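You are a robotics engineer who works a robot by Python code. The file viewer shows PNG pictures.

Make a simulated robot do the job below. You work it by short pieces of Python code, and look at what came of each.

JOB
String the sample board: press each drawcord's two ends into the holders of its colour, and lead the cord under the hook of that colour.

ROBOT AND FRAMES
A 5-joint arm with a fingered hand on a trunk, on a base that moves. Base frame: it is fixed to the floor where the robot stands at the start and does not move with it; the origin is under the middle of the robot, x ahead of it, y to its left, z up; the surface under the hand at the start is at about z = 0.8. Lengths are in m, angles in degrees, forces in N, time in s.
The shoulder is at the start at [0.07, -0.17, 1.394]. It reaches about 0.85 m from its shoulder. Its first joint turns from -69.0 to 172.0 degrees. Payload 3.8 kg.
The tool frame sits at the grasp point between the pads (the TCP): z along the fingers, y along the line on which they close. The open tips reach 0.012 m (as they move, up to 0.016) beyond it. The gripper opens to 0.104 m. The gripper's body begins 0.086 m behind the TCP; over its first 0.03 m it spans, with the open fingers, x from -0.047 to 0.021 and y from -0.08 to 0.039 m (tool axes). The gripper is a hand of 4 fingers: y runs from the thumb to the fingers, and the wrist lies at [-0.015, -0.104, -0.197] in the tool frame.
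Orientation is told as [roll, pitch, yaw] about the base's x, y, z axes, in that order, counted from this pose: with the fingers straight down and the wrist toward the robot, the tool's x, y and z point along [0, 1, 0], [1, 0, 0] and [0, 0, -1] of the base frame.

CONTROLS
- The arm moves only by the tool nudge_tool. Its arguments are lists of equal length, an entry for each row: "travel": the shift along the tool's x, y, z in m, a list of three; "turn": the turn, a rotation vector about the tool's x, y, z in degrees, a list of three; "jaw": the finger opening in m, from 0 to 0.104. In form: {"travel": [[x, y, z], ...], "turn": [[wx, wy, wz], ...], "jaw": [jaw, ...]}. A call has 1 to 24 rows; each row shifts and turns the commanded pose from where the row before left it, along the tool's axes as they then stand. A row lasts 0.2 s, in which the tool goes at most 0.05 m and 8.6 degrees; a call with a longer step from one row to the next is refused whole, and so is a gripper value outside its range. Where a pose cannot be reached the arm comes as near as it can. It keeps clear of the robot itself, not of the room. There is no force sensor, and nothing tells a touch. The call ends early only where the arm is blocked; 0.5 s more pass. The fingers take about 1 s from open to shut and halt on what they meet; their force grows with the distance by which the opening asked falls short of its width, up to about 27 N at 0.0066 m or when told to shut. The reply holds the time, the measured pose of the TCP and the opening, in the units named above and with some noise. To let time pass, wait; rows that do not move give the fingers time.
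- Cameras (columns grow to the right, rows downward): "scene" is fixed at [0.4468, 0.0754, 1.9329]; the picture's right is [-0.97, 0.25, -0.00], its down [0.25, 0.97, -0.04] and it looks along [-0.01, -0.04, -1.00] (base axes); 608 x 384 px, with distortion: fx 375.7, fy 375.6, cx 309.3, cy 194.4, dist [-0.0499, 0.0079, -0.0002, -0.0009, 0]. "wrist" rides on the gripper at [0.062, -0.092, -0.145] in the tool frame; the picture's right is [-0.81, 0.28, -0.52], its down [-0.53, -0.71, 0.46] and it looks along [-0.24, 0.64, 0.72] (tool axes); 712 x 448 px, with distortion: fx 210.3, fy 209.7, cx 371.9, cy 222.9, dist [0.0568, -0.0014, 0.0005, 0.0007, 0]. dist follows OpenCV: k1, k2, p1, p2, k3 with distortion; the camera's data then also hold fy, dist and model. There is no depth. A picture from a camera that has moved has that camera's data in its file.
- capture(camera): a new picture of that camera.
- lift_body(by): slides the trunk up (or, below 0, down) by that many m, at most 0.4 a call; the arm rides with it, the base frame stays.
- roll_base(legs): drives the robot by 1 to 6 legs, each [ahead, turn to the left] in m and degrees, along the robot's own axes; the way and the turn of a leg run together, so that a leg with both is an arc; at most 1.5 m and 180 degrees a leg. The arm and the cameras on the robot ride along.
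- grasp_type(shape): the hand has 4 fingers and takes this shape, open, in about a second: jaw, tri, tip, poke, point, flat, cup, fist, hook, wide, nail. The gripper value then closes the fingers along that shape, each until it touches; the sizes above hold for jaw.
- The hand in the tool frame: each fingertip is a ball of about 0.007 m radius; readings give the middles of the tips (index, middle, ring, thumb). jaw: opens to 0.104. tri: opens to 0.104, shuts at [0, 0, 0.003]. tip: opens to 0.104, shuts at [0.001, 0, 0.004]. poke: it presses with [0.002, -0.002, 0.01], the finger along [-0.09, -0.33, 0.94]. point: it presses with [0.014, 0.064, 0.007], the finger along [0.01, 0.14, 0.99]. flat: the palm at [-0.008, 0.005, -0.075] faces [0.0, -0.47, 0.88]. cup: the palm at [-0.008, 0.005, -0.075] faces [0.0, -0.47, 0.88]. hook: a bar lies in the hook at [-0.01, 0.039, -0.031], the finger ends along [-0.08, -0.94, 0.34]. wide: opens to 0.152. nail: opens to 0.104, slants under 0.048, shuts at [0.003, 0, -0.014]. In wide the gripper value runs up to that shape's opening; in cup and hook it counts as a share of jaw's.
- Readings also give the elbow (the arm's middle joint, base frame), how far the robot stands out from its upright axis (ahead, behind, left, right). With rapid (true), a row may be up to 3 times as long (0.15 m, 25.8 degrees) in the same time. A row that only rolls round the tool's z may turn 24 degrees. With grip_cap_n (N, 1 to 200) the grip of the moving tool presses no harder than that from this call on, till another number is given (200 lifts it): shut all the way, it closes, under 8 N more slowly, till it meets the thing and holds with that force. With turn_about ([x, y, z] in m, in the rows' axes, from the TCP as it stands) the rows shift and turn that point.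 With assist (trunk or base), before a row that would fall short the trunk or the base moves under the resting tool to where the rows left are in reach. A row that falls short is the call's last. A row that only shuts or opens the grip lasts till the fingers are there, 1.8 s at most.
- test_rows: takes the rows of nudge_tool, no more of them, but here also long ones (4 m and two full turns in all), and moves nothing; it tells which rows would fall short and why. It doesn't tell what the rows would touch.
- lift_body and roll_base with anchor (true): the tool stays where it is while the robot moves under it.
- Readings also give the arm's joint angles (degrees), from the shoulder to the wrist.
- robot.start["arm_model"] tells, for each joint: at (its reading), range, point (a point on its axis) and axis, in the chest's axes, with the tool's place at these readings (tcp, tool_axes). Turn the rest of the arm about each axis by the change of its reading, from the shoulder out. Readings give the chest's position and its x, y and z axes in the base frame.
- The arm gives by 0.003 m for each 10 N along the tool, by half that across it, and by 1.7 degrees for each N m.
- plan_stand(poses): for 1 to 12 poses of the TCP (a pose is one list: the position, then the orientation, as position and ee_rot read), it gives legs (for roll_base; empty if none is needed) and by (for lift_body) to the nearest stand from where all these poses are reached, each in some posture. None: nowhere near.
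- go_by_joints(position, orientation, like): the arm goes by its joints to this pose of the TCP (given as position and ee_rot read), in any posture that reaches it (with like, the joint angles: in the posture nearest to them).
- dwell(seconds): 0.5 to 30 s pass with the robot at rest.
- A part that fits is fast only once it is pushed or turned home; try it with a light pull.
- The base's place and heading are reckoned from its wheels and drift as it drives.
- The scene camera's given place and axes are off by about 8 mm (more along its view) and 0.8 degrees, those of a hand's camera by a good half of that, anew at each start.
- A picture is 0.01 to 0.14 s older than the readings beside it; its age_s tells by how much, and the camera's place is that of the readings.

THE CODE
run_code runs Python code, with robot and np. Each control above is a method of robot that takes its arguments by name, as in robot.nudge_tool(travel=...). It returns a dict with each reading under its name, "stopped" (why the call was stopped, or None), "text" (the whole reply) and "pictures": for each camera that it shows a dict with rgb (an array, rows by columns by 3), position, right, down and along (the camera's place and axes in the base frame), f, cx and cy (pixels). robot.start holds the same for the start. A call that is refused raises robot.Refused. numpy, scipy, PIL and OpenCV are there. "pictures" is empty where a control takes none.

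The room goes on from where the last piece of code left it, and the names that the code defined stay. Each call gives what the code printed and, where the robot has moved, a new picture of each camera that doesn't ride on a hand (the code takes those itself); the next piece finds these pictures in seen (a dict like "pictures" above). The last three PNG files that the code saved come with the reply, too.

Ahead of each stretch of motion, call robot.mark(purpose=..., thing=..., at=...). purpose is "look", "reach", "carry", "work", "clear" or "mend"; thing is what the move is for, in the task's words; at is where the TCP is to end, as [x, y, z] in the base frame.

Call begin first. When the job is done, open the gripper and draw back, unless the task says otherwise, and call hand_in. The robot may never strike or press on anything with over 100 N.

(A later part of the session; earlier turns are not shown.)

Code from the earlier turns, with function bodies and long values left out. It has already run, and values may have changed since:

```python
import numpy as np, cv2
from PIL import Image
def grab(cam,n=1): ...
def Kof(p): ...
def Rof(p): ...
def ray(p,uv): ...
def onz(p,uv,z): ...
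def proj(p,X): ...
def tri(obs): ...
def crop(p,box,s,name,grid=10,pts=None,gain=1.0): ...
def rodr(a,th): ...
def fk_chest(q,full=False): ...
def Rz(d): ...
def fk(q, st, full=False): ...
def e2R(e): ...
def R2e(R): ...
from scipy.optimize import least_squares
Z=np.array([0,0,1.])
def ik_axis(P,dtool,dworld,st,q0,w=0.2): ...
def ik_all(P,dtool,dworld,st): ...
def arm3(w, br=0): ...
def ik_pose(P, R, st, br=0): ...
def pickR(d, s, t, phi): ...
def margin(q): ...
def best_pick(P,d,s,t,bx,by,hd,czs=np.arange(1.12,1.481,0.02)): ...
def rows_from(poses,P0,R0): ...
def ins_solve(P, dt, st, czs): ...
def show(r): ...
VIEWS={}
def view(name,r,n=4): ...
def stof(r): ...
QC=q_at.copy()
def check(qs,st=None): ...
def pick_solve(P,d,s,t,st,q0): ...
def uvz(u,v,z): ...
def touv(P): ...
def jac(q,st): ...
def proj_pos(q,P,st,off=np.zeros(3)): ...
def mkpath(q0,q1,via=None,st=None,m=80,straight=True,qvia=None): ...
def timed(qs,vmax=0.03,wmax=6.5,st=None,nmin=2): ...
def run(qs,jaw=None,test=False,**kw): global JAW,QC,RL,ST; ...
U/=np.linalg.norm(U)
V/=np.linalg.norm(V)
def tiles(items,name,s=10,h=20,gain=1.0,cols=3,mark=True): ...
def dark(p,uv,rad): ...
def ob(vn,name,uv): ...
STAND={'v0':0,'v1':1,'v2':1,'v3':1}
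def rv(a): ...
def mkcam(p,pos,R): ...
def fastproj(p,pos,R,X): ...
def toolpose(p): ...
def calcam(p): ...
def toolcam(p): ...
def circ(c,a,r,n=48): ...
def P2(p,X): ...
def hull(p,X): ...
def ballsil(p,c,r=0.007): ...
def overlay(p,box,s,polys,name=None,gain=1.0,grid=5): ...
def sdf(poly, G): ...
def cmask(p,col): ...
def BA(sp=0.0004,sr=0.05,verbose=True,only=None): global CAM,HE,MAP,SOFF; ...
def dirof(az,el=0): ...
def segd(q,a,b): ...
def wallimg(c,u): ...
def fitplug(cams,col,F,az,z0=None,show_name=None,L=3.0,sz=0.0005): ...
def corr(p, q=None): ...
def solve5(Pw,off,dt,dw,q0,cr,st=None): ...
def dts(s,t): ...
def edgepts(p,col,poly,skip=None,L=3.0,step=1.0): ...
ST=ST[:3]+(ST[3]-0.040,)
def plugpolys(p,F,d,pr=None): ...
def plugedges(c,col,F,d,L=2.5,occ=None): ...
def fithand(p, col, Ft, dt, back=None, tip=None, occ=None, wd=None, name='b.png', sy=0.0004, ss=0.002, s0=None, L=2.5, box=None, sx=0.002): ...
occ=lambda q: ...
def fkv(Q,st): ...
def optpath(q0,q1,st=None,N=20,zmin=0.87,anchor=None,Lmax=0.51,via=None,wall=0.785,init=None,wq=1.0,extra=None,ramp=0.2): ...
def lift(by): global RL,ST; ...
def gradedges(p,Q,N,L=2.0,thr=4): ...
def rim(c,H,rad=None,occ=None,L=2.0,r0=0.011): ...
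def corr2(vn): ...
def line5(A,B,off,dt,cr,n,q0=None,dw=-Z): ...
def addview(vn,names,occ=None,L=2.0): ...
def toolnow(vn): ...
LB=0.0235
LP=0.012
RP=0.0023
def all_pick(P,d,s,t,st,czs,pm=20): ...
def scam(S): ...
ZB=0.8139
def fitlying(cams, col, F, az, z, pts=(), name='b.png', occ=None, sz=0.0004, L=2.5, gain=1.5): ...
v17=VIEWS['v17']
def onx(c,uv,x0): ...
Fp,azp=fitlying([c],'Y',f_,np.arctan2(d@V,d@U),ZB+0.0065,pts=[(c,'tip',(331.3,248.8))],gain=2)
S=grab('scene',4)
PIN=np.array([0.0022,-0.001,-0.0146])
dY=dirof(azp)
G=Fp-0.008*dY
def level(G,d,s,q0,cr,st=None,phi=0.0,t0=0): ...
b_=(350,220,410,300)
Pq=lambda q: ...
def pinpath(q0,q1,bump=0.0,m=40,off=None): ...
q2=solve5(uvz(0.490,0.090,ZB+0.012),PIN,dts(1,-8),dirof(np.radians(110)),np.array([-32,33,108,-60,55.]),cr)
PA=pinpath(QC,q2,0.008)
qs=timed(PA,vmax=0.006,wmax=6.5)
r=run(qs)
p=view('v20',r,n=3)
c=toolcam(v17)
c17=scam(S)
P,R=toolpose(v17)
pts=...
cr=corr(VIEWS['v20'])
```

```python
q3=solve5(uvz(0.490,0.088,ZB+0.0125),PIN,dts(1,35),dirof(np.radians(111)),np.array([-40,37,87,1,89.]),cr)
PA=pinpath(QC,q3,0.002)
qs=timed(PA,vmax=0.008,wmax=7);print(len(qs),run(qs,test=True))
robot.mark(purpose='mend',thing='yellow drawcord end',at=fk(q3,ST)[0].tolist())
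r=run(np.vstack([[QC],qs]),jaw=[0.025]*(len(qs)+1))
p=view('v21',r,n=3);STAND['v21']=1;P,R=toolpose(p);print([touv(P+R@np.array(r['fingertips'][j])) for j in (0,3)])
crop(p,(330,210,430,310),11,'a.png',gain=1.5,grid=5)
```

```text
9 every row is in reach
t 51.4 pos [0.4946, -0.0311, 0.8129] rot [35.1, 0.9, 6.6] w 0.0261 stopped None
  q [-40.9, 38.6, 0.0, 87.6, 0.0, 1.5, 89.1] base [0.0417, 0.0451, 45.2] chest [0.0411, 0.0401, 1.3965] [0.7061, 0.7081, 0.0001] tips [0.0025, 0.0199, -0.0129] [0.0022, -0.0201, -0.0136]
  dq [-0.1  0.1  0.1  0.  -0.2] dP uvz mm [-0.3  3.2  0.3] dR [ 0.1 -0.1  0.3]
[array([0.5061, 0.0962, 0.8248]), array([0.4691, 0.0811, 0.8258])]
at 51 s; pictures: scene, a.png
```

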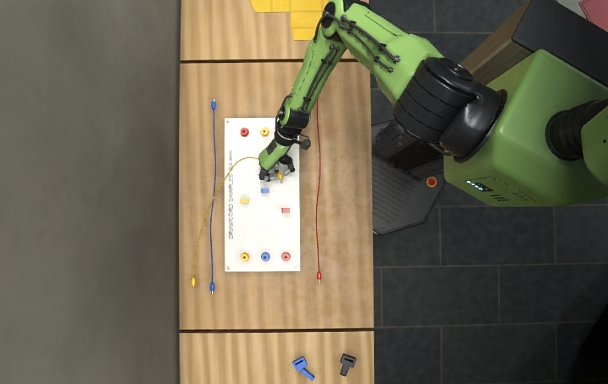

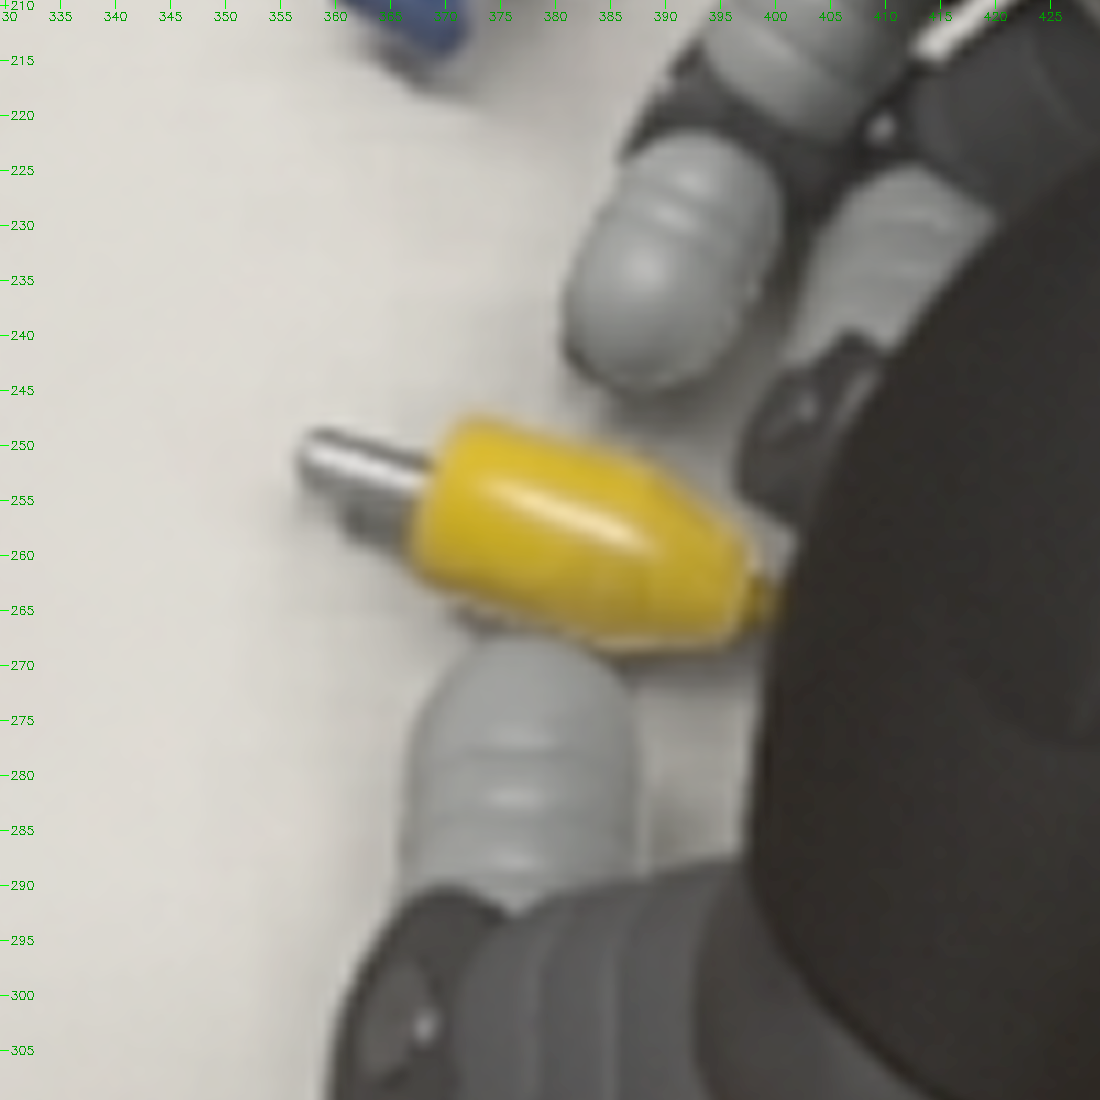

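```python
v21=VIEWS['v21'];c=calcam(v21);PIN=np.array([0.0024,-0.001,-0.0142])
b=onz(c,(396.5,263),0.8204);f_=onz(c,(370,254.7),0.8204);d=f_-b
Fp,azp=fitlying([c],'Y',f_,np.arctan2(d@V,d@U),ZB+0.0065,pts=[(c,'tip',(357.8,251.3))],gain=1.2,occ=lambda q:q[0]>396)
cr=corr(v21);dY=dirof(azp);G=Fp-0.0103*dY;G[2]=ZB+0.0080
q4=solve5(G,PIN,dts(1,35),dY,QC,cr);print(q4,np.degrees(np.arcsin(fk(q4,ST)[1][2,1])),touv(G),touv(Pq(QC)))
```

```text
plug F [0.4849 0.0983 0.8204] az 105.5 rms 0.29 [62]
[-40.5175  37.8107  89.0731  -4.2829  94.1088] -4.687632363133445 [0.4876 0.0884 0.8219] [0.487  0.0879 0.8261]
at 51 s; pictures: b.png
```

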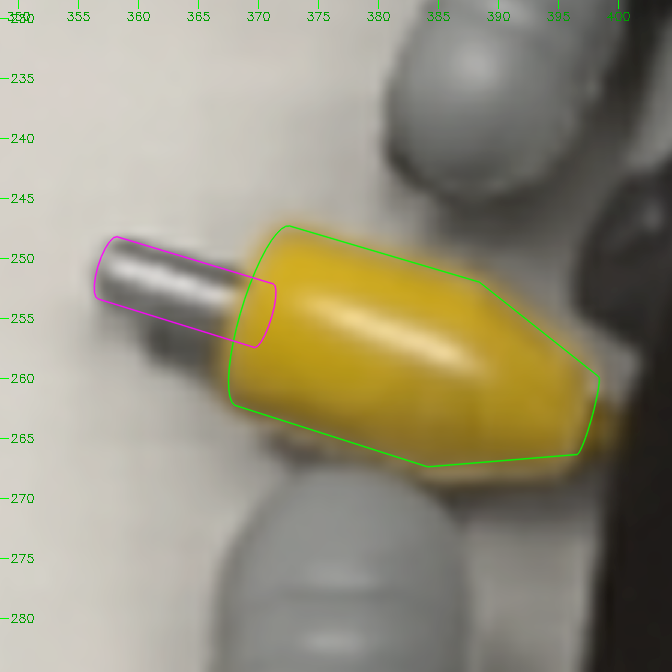

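```python
q4=solve5(G,PIN,dts(1,35),dirof(np.radians(110.5)),QC,cr);print(q4,np.degrees(np.arcsin(fk(q4,ST)[1][2,1])))
robot.mark(purpose='reach',thing='yellow drawcord end',at=fk(q4,ST)[0].tolist())
r=run([(QC+q4)/2,q4,q4,q4],jaw=[0.025,0.025,0.025,0.0],grip_cap_n=8)
p=view('v22',r,n=3);STAND['v22']=1;P,R=toolpose(p);print([touv(P+R@np.array(r['fingertips'][j])) for j in (0,3)])
c=calcam(p);b_=(345,225,410,285)
Image.fromarray(np.hstack([overlay(c,b_,11,plugpolys(c,Fp,dY),gain=1.3),crop(c,b_,11,None,gain=1.3,grid=5)])).save('a.png')
```

```text
[-40.1203  37.7238  86.5969   1.4106  88.9184] -1.0198298621187551
t 52.8 pos [0.4982, -0.0297, 0.8089] rot [34.4, 0.3, 5.7] w 0.0093 stopped None
  q [-39.5, 37.7, 0.0, 86.7, 0.0, 0.6, 88.2] base [0.0417, 0.0451, 45.2] chest [0.0391, 0.0414, 1.3968] [0.7062, 0.708, 0.0014] tips [0.0031, 0.0098, -0.0129] [0.0028, -0.0152, -0.0142]
  dq [ 0.6 -0.   0.1 -0.8 -0.7] dP uvz mm [2.  5.  0.5] dR [-0.5 -0.8  0.1]
[array([0.5005, 0.0966, 0.8224]), array([0.4774, 0.087 , 0.8235])]
at 53 s; pictures: scene, a.png
```

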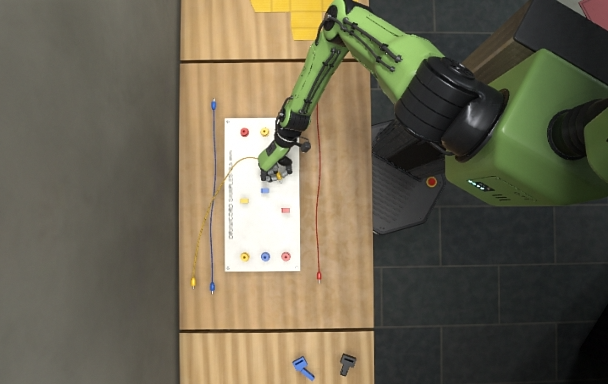

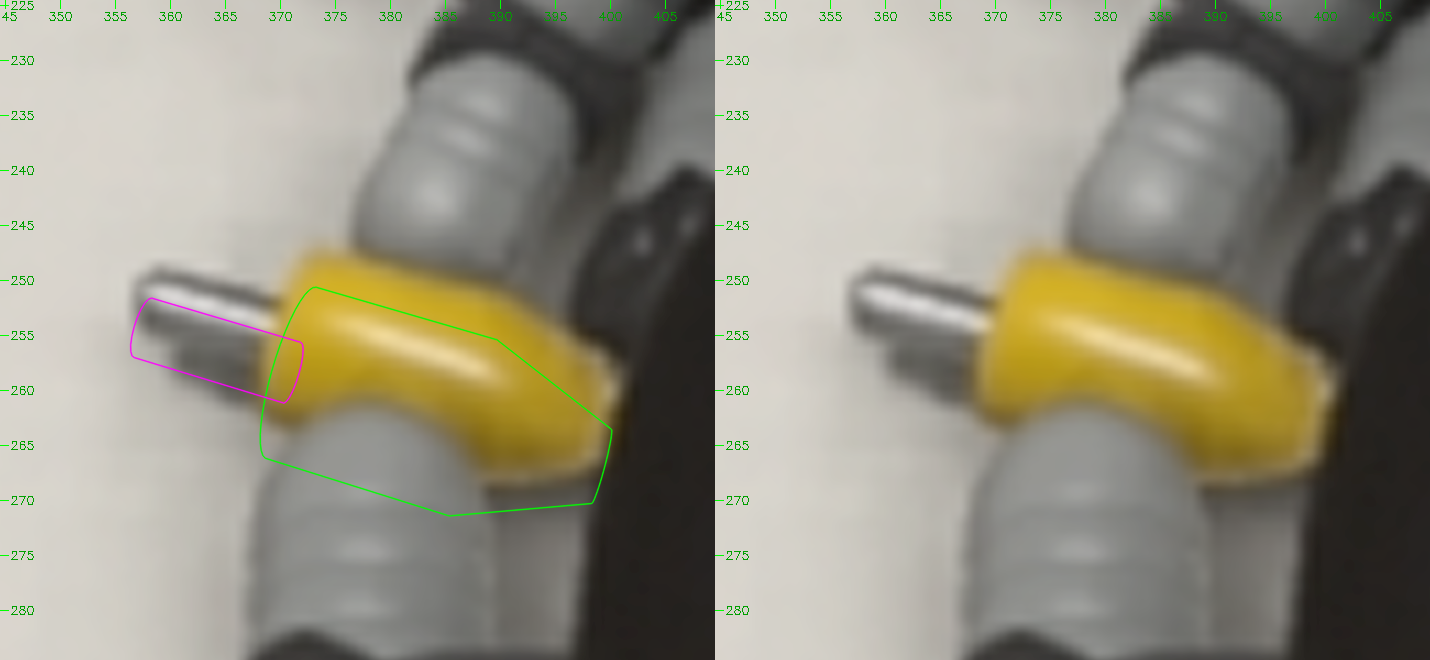

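```python
v22=VIEWS['v22'];P,R=toolpose(v22);dt=R.T@dY;Ft=R.T@(Fp-P);Ft[1]=-0.002
occN=lambda q:(q[1]>259.5 and 370<q[0]<389.5) or q[0]>397
Fh,dh=fithand(v22,'Y',Ft,dt,tip=(357.6,251.2),occ=occN,wd=[(R.T@Z,0.02)],box=(350,235,405,280),name='b.png');print(touv(P+R@Fh))
robot.mark(purpose='carry',thing='yellow drawcord end',at=(MAP['hY_r']+0.05*Z).tolist())
r=lift(0.04);p=view('v23',r,n=3);STAND['v23']=1
Image.fromarray(np.hstack([crop(v22,b_,11,None,gain=1.3,grid=5),crop(p,b_,11,None,gain=1.3,grid=5)])).save('a.png')
```

```text
F [ 8.9397 -2.1791 -8.5778] d [0.8241 0.0618 0.5631] t 34.3 yaw 3.5 tip [18.8284 -1.4371 -1.8204] sd tip [0.6073 0.4207 0.1916] s 7.8 off [-0.4  0.   0.6] rms 0.23399999999999999 42
[0.4867 0.0992 0.8222]
t 53.8 pos [0.4959, -0.0303, 0.8484] rot [35.0, 1.2, 6.0] w 0.0085 stopped None
  q [-40.5, 38.2, 0.0, 87.3, 0.0, 1.2, 89.3] base [0.0417, 0.0451, 45.2] chest [0.0423, 0.0413, 1.4352] [0.706, 0.7082, -0.0002] tips [0.0035, 0.0103, -0.0131] [0.0029, -0.0145, -0.0149]
at 54 s; pictures: scene, b.png, a.png
```

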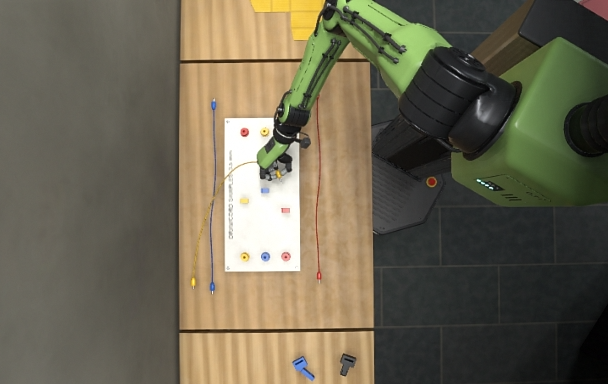

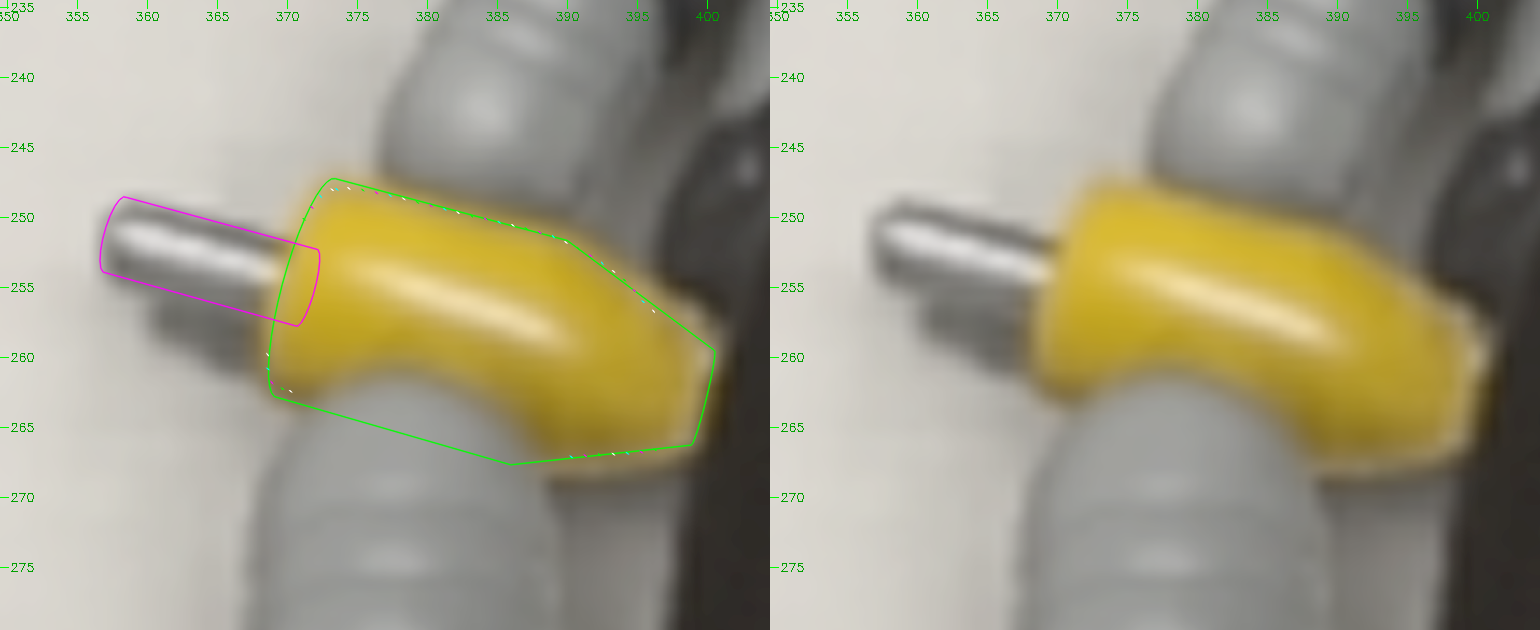

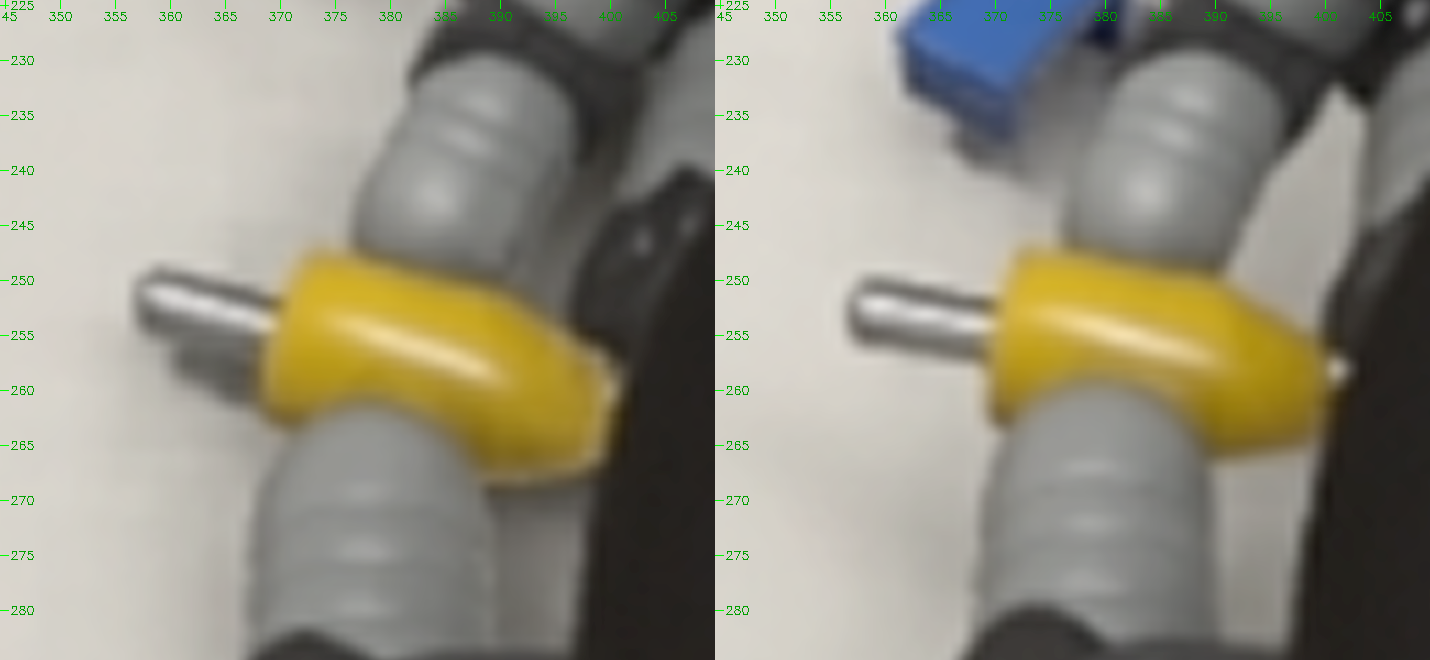

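```python
v23=VIEWS['v23']
occN=lambda q:(q[1]>257.5 and 370<q[0]<390.5) or q[0]>397
e1=lambda d:(lambda a:a/np.linalg.norm(a))(np.cross(d,[0,1,0]))
Fh,dh=fithand(v23,'Y',Fh,dh,tip=(357.2,252.5),occ=occN,wd=[(e1(dts(1,34.3)),0.05)],box=(350,235,405,280),name='b.png')
HANDPTS=np.array([[0.002,0.03,-0.006],[0.016,0.055,-0.04],[0,0.05,-0.07],[-0.047,0.04,-0.07],[0.024,0.04,-0.086],[0.024,-0.02,-0.086],[-0.047,-0.08,-0.116],[0.021,-0.08,-0.116],[0.012,-0.055,-0.02],[0.085,-0.092,-0.145],[0.002,0,-0.006],[-0.038,0.024,-0.033],[0.02,0,-0.002]])
cr=corr(v23);tip=Fh+LP*dh;Hh=MAP['hY_r'].copy()
qi=solve5(Hh+0.014*Z,tip,dh,-Z,np.array([-41,38,57,49,-35.]),cr);print(qi,solve5(Hh-0.014*Z,tip,dh,-Z,qi,cr))
PATH=optpath(QC,qi,zmin=0.865,ramp=0.25);print(check(PATH[::8]))
qs=timed(PATH,vmax=0.018,wmax=7.5);print(len(qs),run(qs,test=True))
robot.mark(purpose='carry',thing='yellow drawcord end',at=fk(qi,ST)[0].tolist())
r=run(qs);p=view('v24',r,n=3);STAND['v24']=1
crop(p,(0,0,712,448),2,'a.png',grid=50);crop(p,(310,215,410,295),13,'c.png',grid=5)
```

```text
F [ 8.9894 -2.421  -8.9703] d [ 0.8236 -0.0356  0.566 ] t 34.5 yaw -2.0 tip [18.8727 -2.8485 -2.1777] sd tip [0.7163 0.4853 0.1676] s 7.6 off [-0.5 -0.   0.7] rms 0.174 41
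[-42.006   41.1173  56.5807  54.0445 -33.3521] [-36.7369  36.5697  50.1229  53.5702 -34.1865]
[[ 0.4876  0.0917  0.8484  0.5528  0.8532  0.3141  1.2125  0.4354  1.0033]
 [ 0.4935  0.0797  0.8525  0.5635  0.8587  0.3245  1.2217  0.4479  1.0055]
 [ 0.4995  0.0676  0.8568  0.5687  0.863   0.3334  1.2302  0.4593  1.0079]
 [ 0.5055  0.0553  0.8613  0.5687  0.8661  0.3407  1.2378  0.4694  1.0101]
 [ 0.5114  0.0427  0.8658  0.5643  0.8656  0.3464  1.2441  0.4778  1.0117]
 [ 0.5173  0.0298  0.8699  0.5565  0.8658  0.3501  1.249   0.4843  1.0125]
 [ 0.523   0.0164  0.873   0.5489  0.8665  0.3515  1.2516  0.4884  1.0117]
 [ 0.5285  0.0025  0.8743  0.5443  0.8667  0.3499  1.2512  0.4891  1.0084]
 [ 0.5337 -0.0121  0.8719  0.542   0.8614  0.3446  1.2463  0.4852  1.0012]
 [ 0.5384 -0.0274  0.8658  0.5436  0.8526  0.3365  1.2375  0.4772  0.9905]
 [ 0.5427 -0.043   0.8585  0.5516  0.8431  0.3282  1.2271  0.4676  0.9784]]
19 every row is in reach
t 58.0 pos [0.515, -0.1755, 0.8593] rot [-55.6, -2.0, 106.9] w 0.0085 stopped None
  q [-42.2, 41.0, 0.0, 56.8, 0.0, 54.0, -33.4] base [0.0417, 0.0451, 45.2] chest [0.0411, 0.0422, 1.4388] [0.7061, 0.7081, 0.0001] tips [0.0035, 0.0103, -0.0131] [0.0029, -0.0145, -0.0149]
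  dq [-0.2 -0.1  0.2 -0.  -0. ] dP uvz mm [-0.1  2.7  0.8] dR [0.  0.1 0. ]
at 58 s; pictures: scene, b.png, a.png, c.png
```

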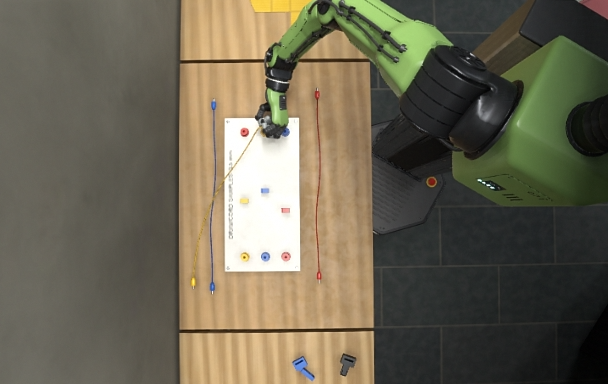

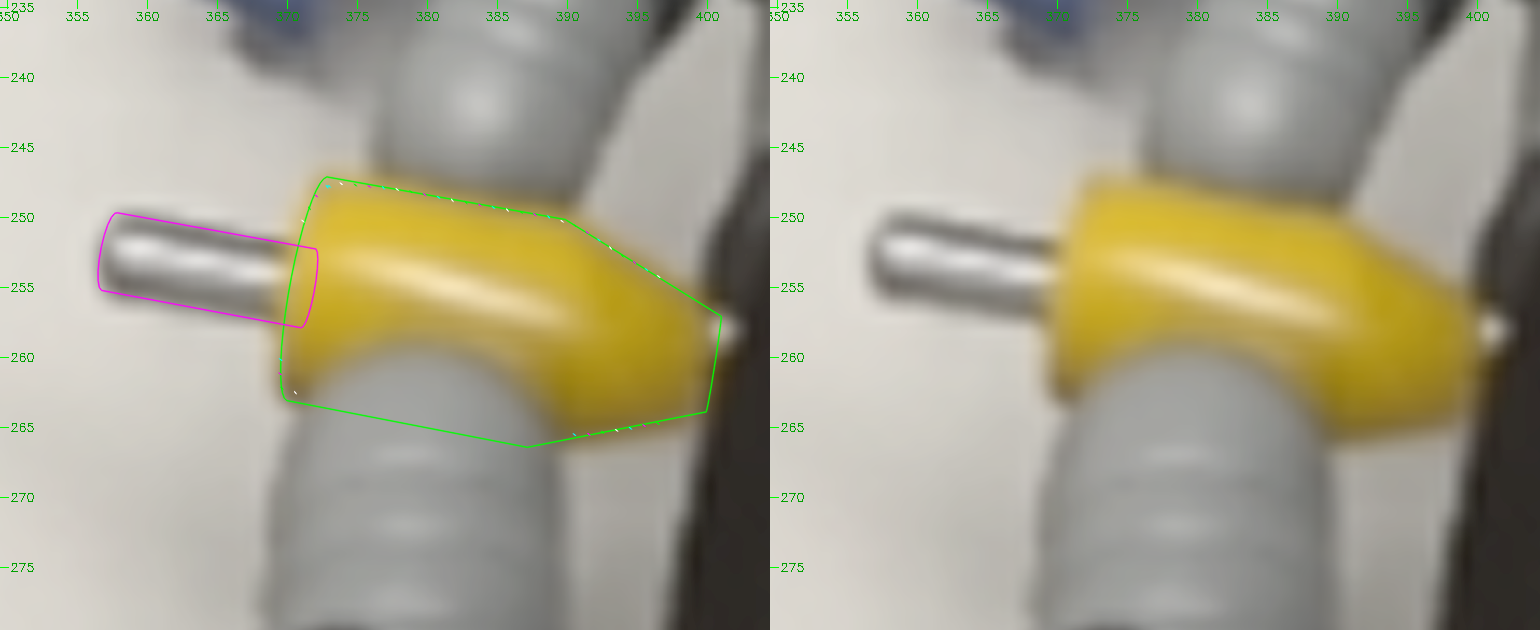

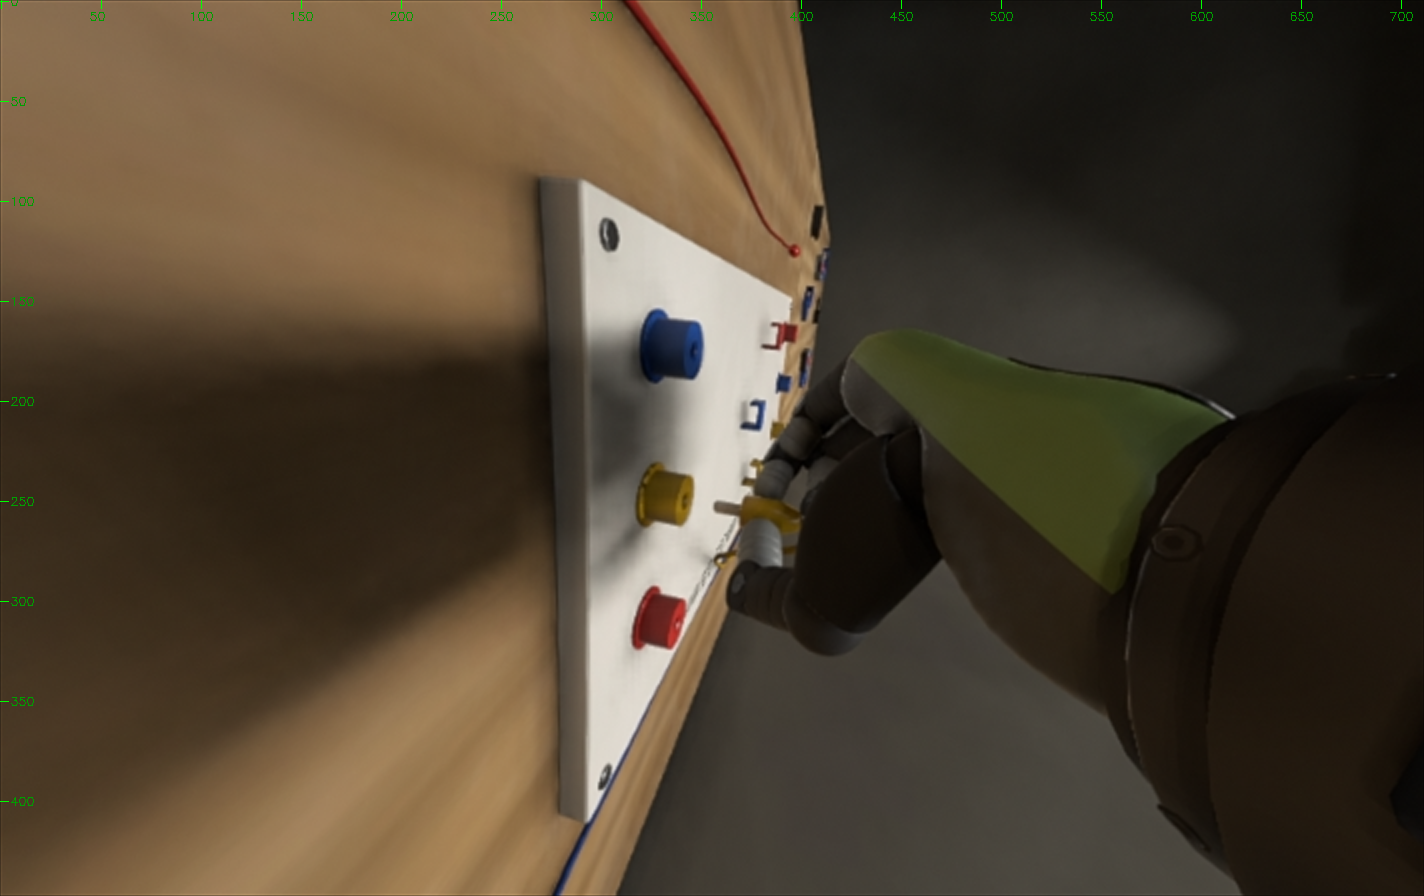

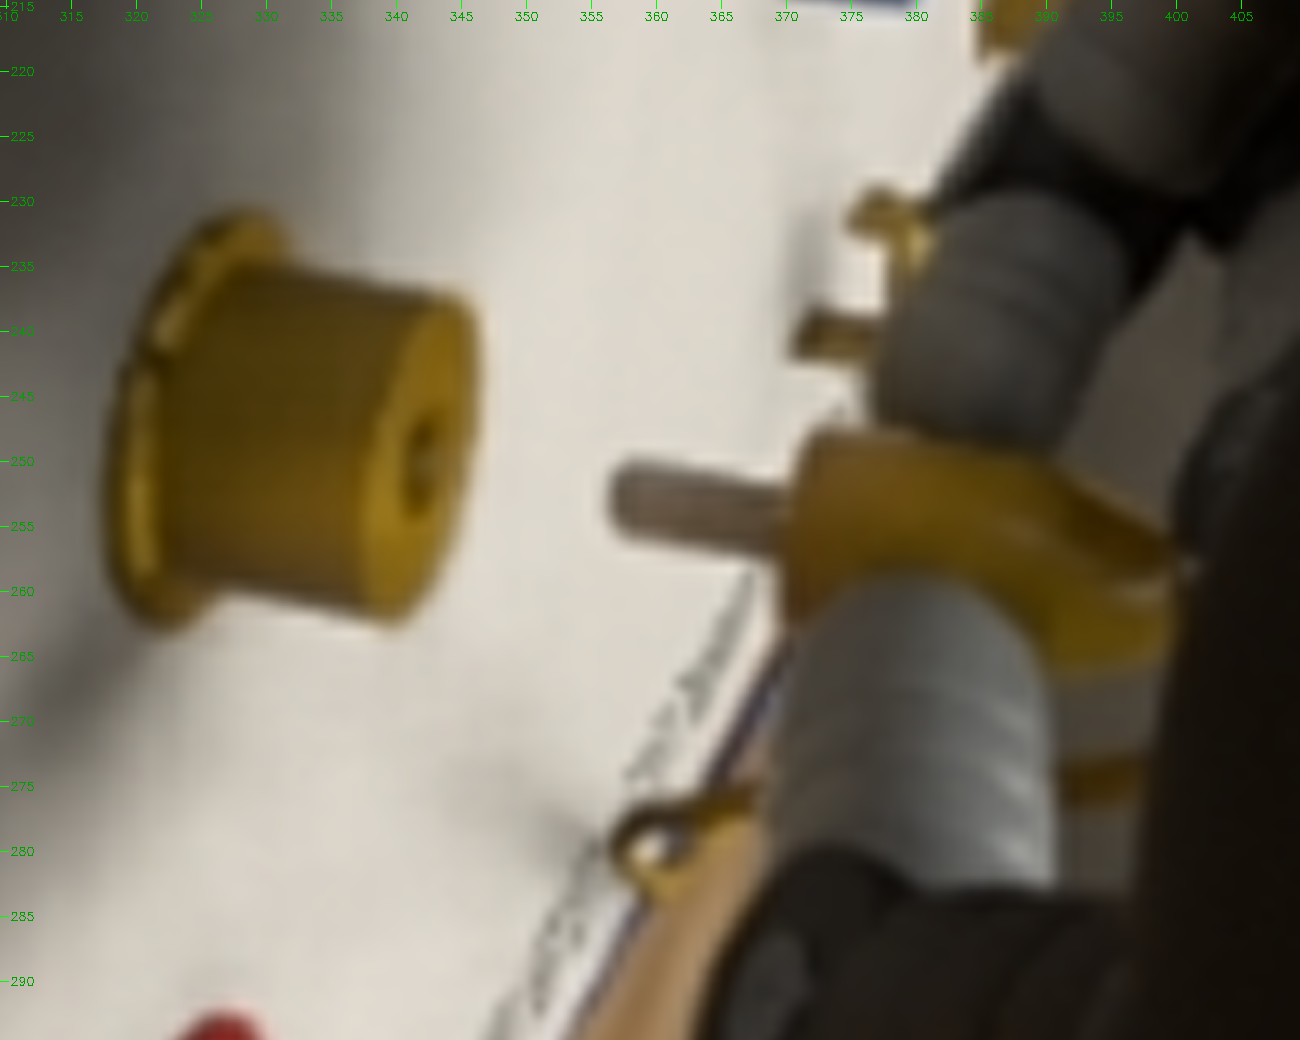

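```python
v24=VIEWS['v24']
addview('v24',['hB_r','hY_r','hR_r']);BA(only='h')
import re
def fithand(p,col,Ft,dt,back=None,tip=None,occ=None,wd=None,name='b.png',sy=0.0004,ss=0.002,s0=None,L=2.5,box=None,sx=0.002,yoff=0.00075,gain=1.3,useedges=True):
    c=toolcam(p);ft=np.array(p['r']['fingertips']);ya=ft[0]-ft[3];ya/=np.linalg.norm(ya);mid=(ft[0]+ft[3])/2+yoff*ya
    e1=np.cross(dt,[0,1,0]);e1/=np.linalg.norm(e1);e2=np.cross(e1,dt)
    def un(x):
        d=dt+x[3]*e1+x[4]*e2;return x[:3],d/np.linalg.norm(d)
    x=np.r_[Ft,0,0]
    for it in range(4):
        E=plugedges(c,col,*un(x),L=L,occ=occ)
        def f(x):
            F,d=un(x);s=(F-mid)@d;A=F-s*d-mid
            o=[sdf(plugpolys(c,F,d)[0],E)/0.8,[A@ya/sy,A@e1/sx,x[3]/0.2,x[4]/0.2]]
            if s0 is not None:o.append([(s-s0)/ss])
            if back is not None:o.append((P2(c,F-LB*d)-back)/0.3)
            if tip is not None:o.append((P2(c,F+LP*d)-tip)/0.2)
            for w,sg in (wd or []):o.append([d@w/sg])
            return np.concatenate(o)
        s=least_squares(f,x,x_scale=0.001);x=s.x
    F,d=un(x);C=np.linalg.inv(s.jac.T@s.jac);Jt=np.c_[np.eye(3),LP*e1,LP*e2];Ct=Jt@C@Jt.T;B=np.array([e1,e2,d])
    sm=(F-mid)@d;A=F-sm*d-mid
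    print('F',F*1000,'d',d,'t',np.degrees(np.arctan2(d[2],abs(d[0]))).round(1),'yaw',np.degrees(np.arcsin(d[1])).round(1),'tip',(F+LP*d)*1000,'sd tip',1000*np.sqrt(np.diag(B@Ct@B.T)),'s',round(sm*1000,1),'off',(A*1000).round(1),'rms',(np.std(s.fun[:len(E)])*0.8).round(2),len(E))
    box=box or (350,235,405,280)
    Image.fromarray(np.hstack([overlay(c,box,13,plugpolys(c,F,d)+[[e,e+0.1] for e in E],gain=gain),crop(c,box,13,None,grid=5,gain=gain)])).save(name)
    return F,d
P,R=toolpose(v22);F_,d_=fithand(v22,'Y',Fh,dh,tip=(357.3,251.2),occ=lambda q:(q[1]>259.5 and 370<q[0]<389.5) or q[0]>397,wd=[(R.T@Z,0.02)]);print(touv(P+R@F_))
Fh,dh=fithand(v23,'Y',Fh,dh,tip=(357.0,252.5),occ=occN,wd=[(e1(dts(1,34.3)),0.05)])
Fh,dh=fithand(v24,'Y',Fh,dh,tip=(356.7,252.6),occ=occN,wd=[(e1(dts(1,34.3)),0.05)],gain=1.8)
P,R=toolnow('v24');print('tip-hole',touv(P+R@(Fh+LP*dh)-MAP['hY_r'])*1000,touv(R@dh))
S=grab('scene',6);cs=scam(S);box=(245,110,290,145)
Image.fromarray(np.hstack([overlay(cs,box,16,plugpolys(cs,P+R@Fh,R@dh)+[ballsil(cs,P+R@np.array(v24['r']['fingertips'][j])) for j in (0,3)]),crop(cs,box,16,None,grid=5)])).save('a.png')
c=CAM['v24'];H=MAP['hY_r']
overlay(c,(325,230,385,275),20,[P2(c,circ(H,Z,0.011)),P2(c,circ(H,Z,0.0042)),P2(c,np.array([H,H+0.04*Z]))],'c.png',gain=1.6)
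```

```text
v24 hB_r [346.6 175.1] [2.98 2.34] 0.34 72
v24 hY_r [342.2 249.9] [2.59 1.57] 0.38 72
v24 hR_r [338.1 311.4] [2.23 1.23] 0.35 72
cost 81.821297954356 126
he [-0.4067 -0.039   0.2515] [-2.413  -1.267  -1.4507] sd [0.0608 0.1009 0.0923] [0.4228 0.361  0.4213]
sc [-0.7035  0.5983  0.5337] [-5.0525 -4.2591 26.2576]
so {0: array([ 0.0007, -0.0028, -0.0028]), 1: array([0., 0., 0.])} z [0.831  0.8149]
v0 [ 0.06 -0.01  0.05] [ 0.25 -0.21 -0.36]
v1 [-0.05  0.05 -0.  ] [0.43 0.41 0.08]
v11 [-0.03 -0.02 -0.01] [-0.06  0.43 -0.25]
v2 [ 0.06 -0.02  0.01] [ 0.09 -0.23 -0.05]
v24 [ 0.03 -0.03 -0.  ] [-0.91 -0.67 -0.09]
v3 [-0.01 -0.   -0.  ] [0.02 0.1  0.14]
v4 [-0.  0. -0.] [ 0.06  0.03 -0.15]
v5 [-0.    0.01 -0.  ] [ 0.29  0.1  -0.  ]
v8 [-0.01  0.04 -0.02] [ 0.11 -0.42  0.74]
v9 [-0.02 -0.01 -0.01] [-0.25 -0.03  0.2 ]
hB_l [0.534  0.3332 0.831 ] []
hB_r [ 0.471  -0.0476  0.8311] [('v8', [-0.1, -0.4])]
hR_l [0.4717 0.3329 0.831 ] []
hR_r [ 0.5953 -0.0469  0.831 ] []
hY_l [0.5959 0.333  0.8311] [('v9', [-0.3, 0.5])]
hY_r [ 0.5333 -0.0468  0.831 ] []
F [ 9.4401 -1.6834 -8.292 ] d [0.8308 0.0488 0.5544] t 33.7 yaw 2.8 tip [19.41   -1.0977 -1.6394] sd tip [0.6149 0.419  0.2037] s 8.3 off [-0.4 -0.1  0.6] rms 0.26 43
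[0.487  0.0999 0.8223]
F [ 9.4717 -1.9926 -8.7564] d [ 0.8355 -0.0569  0.5466] t 33.2 yaw -3.3 tip [19.4972 -2.6754 -2.1972] sd tip [0.7192 0.4762 0.169 ] s 8.1 off [-0.5 -0.2  0.8] rms 0.15 41
F [ 9.5714 -2.3685 -8.9727] d [ 0.8456 -0.0655  0.5297] t 32.1 yaw -3.8 tip [19.7191 -3.1547 -2.6162] sd tip [0.7292 0.4821 0.1575] s 8.1 off [-0.5 -0.5  0.7] rms 0.41 41
tip-hole [-1.4599 -3.0745 13.8403] [-0.0181 -0.0482 -0.9987]
at 58 s; pictures: b.png, a.png, c.png
```

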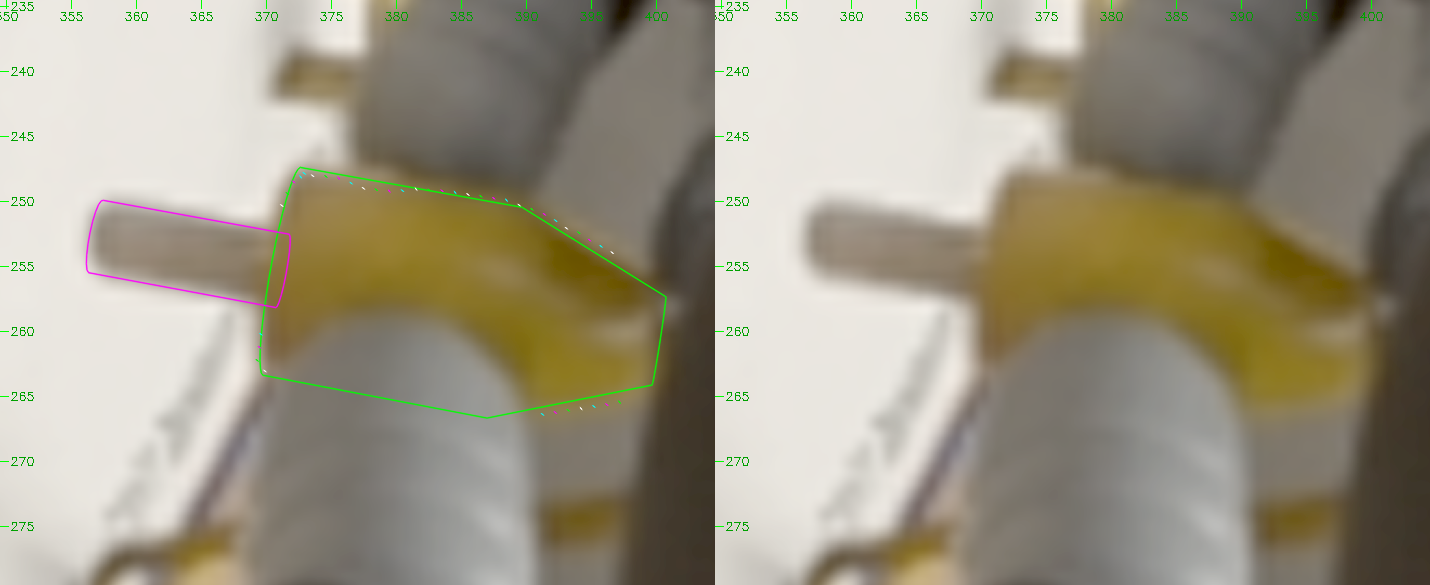

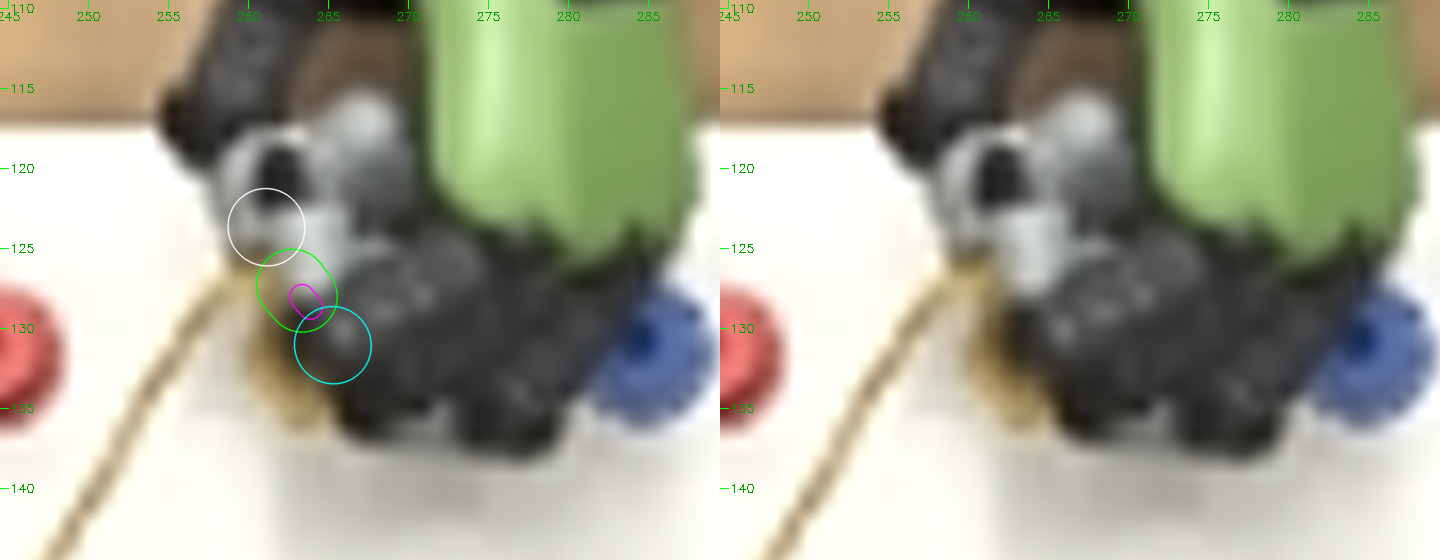

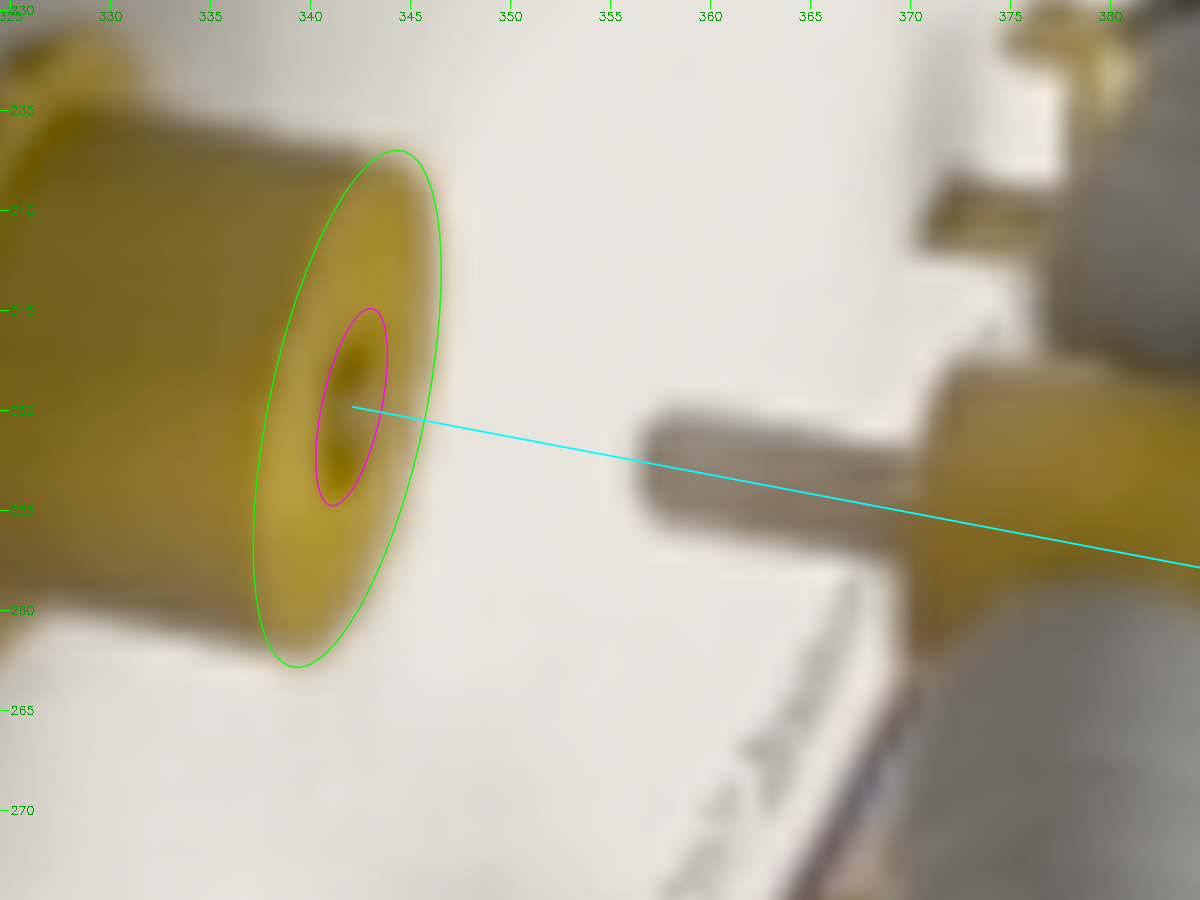

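```python
ZB=0.8149;ZT=0.8025
c=toolcam(v24);rd=ray(c,(356.7,252.6));tip=c['position']+rd*(-0.0023-c['position'][1])/rd[1];dh=np.array([0.834,-0.05,0.549]);dh/=np.linalg.norm(dh);print(tip)
cr=corr2('v24');Hh=MAP['hY_r'].copy()
qa=solve5(Hh+0.005*Z,tip,dh,-Z,QC,cr);qb=solve5(Hh-0.0008*Z,tip,dh,-Z,qa,cr);print(QC,qa,qb)
robot.mark(purpose='carry',thing='yellow drawcord end',at=fk(qb,ST)[0].tolist())
r=run([(QC+qa)/2,qa,(qa+qb)/2,qb]);p=view('v25',r,n=3);STAND['v25']=1
def locate(vn,names,prev,occ=None):
    # adjust this view's camera pose to the holders, starting from the previous view's correction
    p=VIEWS[vn];a=calcam(VIEWS[prev]);b=CAM[prev];dR=Rof(b)@Rof(a).T;c0=calcam(p)
    c0=mkcam(p,c0['position']+b['position']-a['position'],dR@Rof(c0));o=[]
    for n in names:
        uv,x,e,k=rim(c0,MAP[n],rad=0.011,occ=occ);o.append(uv);print(n,(uv-P2(c0,MAP[n])).round(2),round(e,2),k)
    X=np.array([MAP[n] for n in names]);R0=Rof(c0)
    f=lambda x:np.r_[((fastproj(p,c0['position']+x[3:],R0@rv(x[:3]),X)-o)/0.2).ravel(),x[:3]/np.radians(0.07),x[3:]/0.0006]
    x=least_squares(f,np.zeros(6),x_scale=0.001).x;CAM[vn]=mkcam(p,c0['position']+x[3:],R0@rv(x[:3]));print('shift',touv(x[3:])*1000)
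    return CAM[vn]
c=locate('v25',['hB_r','hR_r'],'v24');P,R=toolnow('v25');print('tip-hole',touv(P+R@tip-Hh)*1000)
def holeview(c,H,name='c.png',prev=None,gain=1.6):
    X,Y=P2(c,H).round().astype(int);b=(X-20,Y-20,X+50,Y+22)
    A=overlay(c,b,20,[P2(c,circ(H,Z,0.011)),P2(c,circ(H,Z,0.0042)),P2(c,np.array([H,H+0.04*Z])),P2(toolcam(c),circ(tip,dh,RP))],gain=gain)
    Image.fromarray(np.vstack([A[100:-100],crop(c,b,20,None,grid=5,gain=gain)[100:-100]])).save(name)
holeview(c,Hh)
```

```text
[ 0.0195 -0.0023 -0.0012]
[-42.006   41.1173  56.5807  54.0445 -33.3521] [-39.4074  39.1154  53.0182  55.8344 -33.8809] [-38.3207  38.1803  51.6709  55.746  -34.064 ]
t 59.1 pos [0.5181, -0.1751, 0.8457] rot [-56.7, -2.9, 104.0] w 0.0085 stopped None
  q [-38.4, 38.1, 0.0, 51.7, 0.0, 55.8, -34.2] base [0.0417, 0.0451, 45.2] chest [0.0411, 0.0423, 1.4388] [0.7061, 0.7081, 0.0] tips [0.0035, 0.0103, -0.0131] [0.0029, -0.0145, -0.0149]
  dq [-0.1 -0.1  0.   0.1 -0.1] dP uvz mm [1.7 3.1 1.1] dR [0.  0.1 0.2]
hB_r [-0.41 -2.01] 0.42 72
hR_r [-0.57 -1.91] 0.47 72
shift [ 1.1048 -0.5557  0.5411]
tip-hole [ 0.6175 -0.2435 -0.45  ]
at 59 s; pictures: scene, c.png
```

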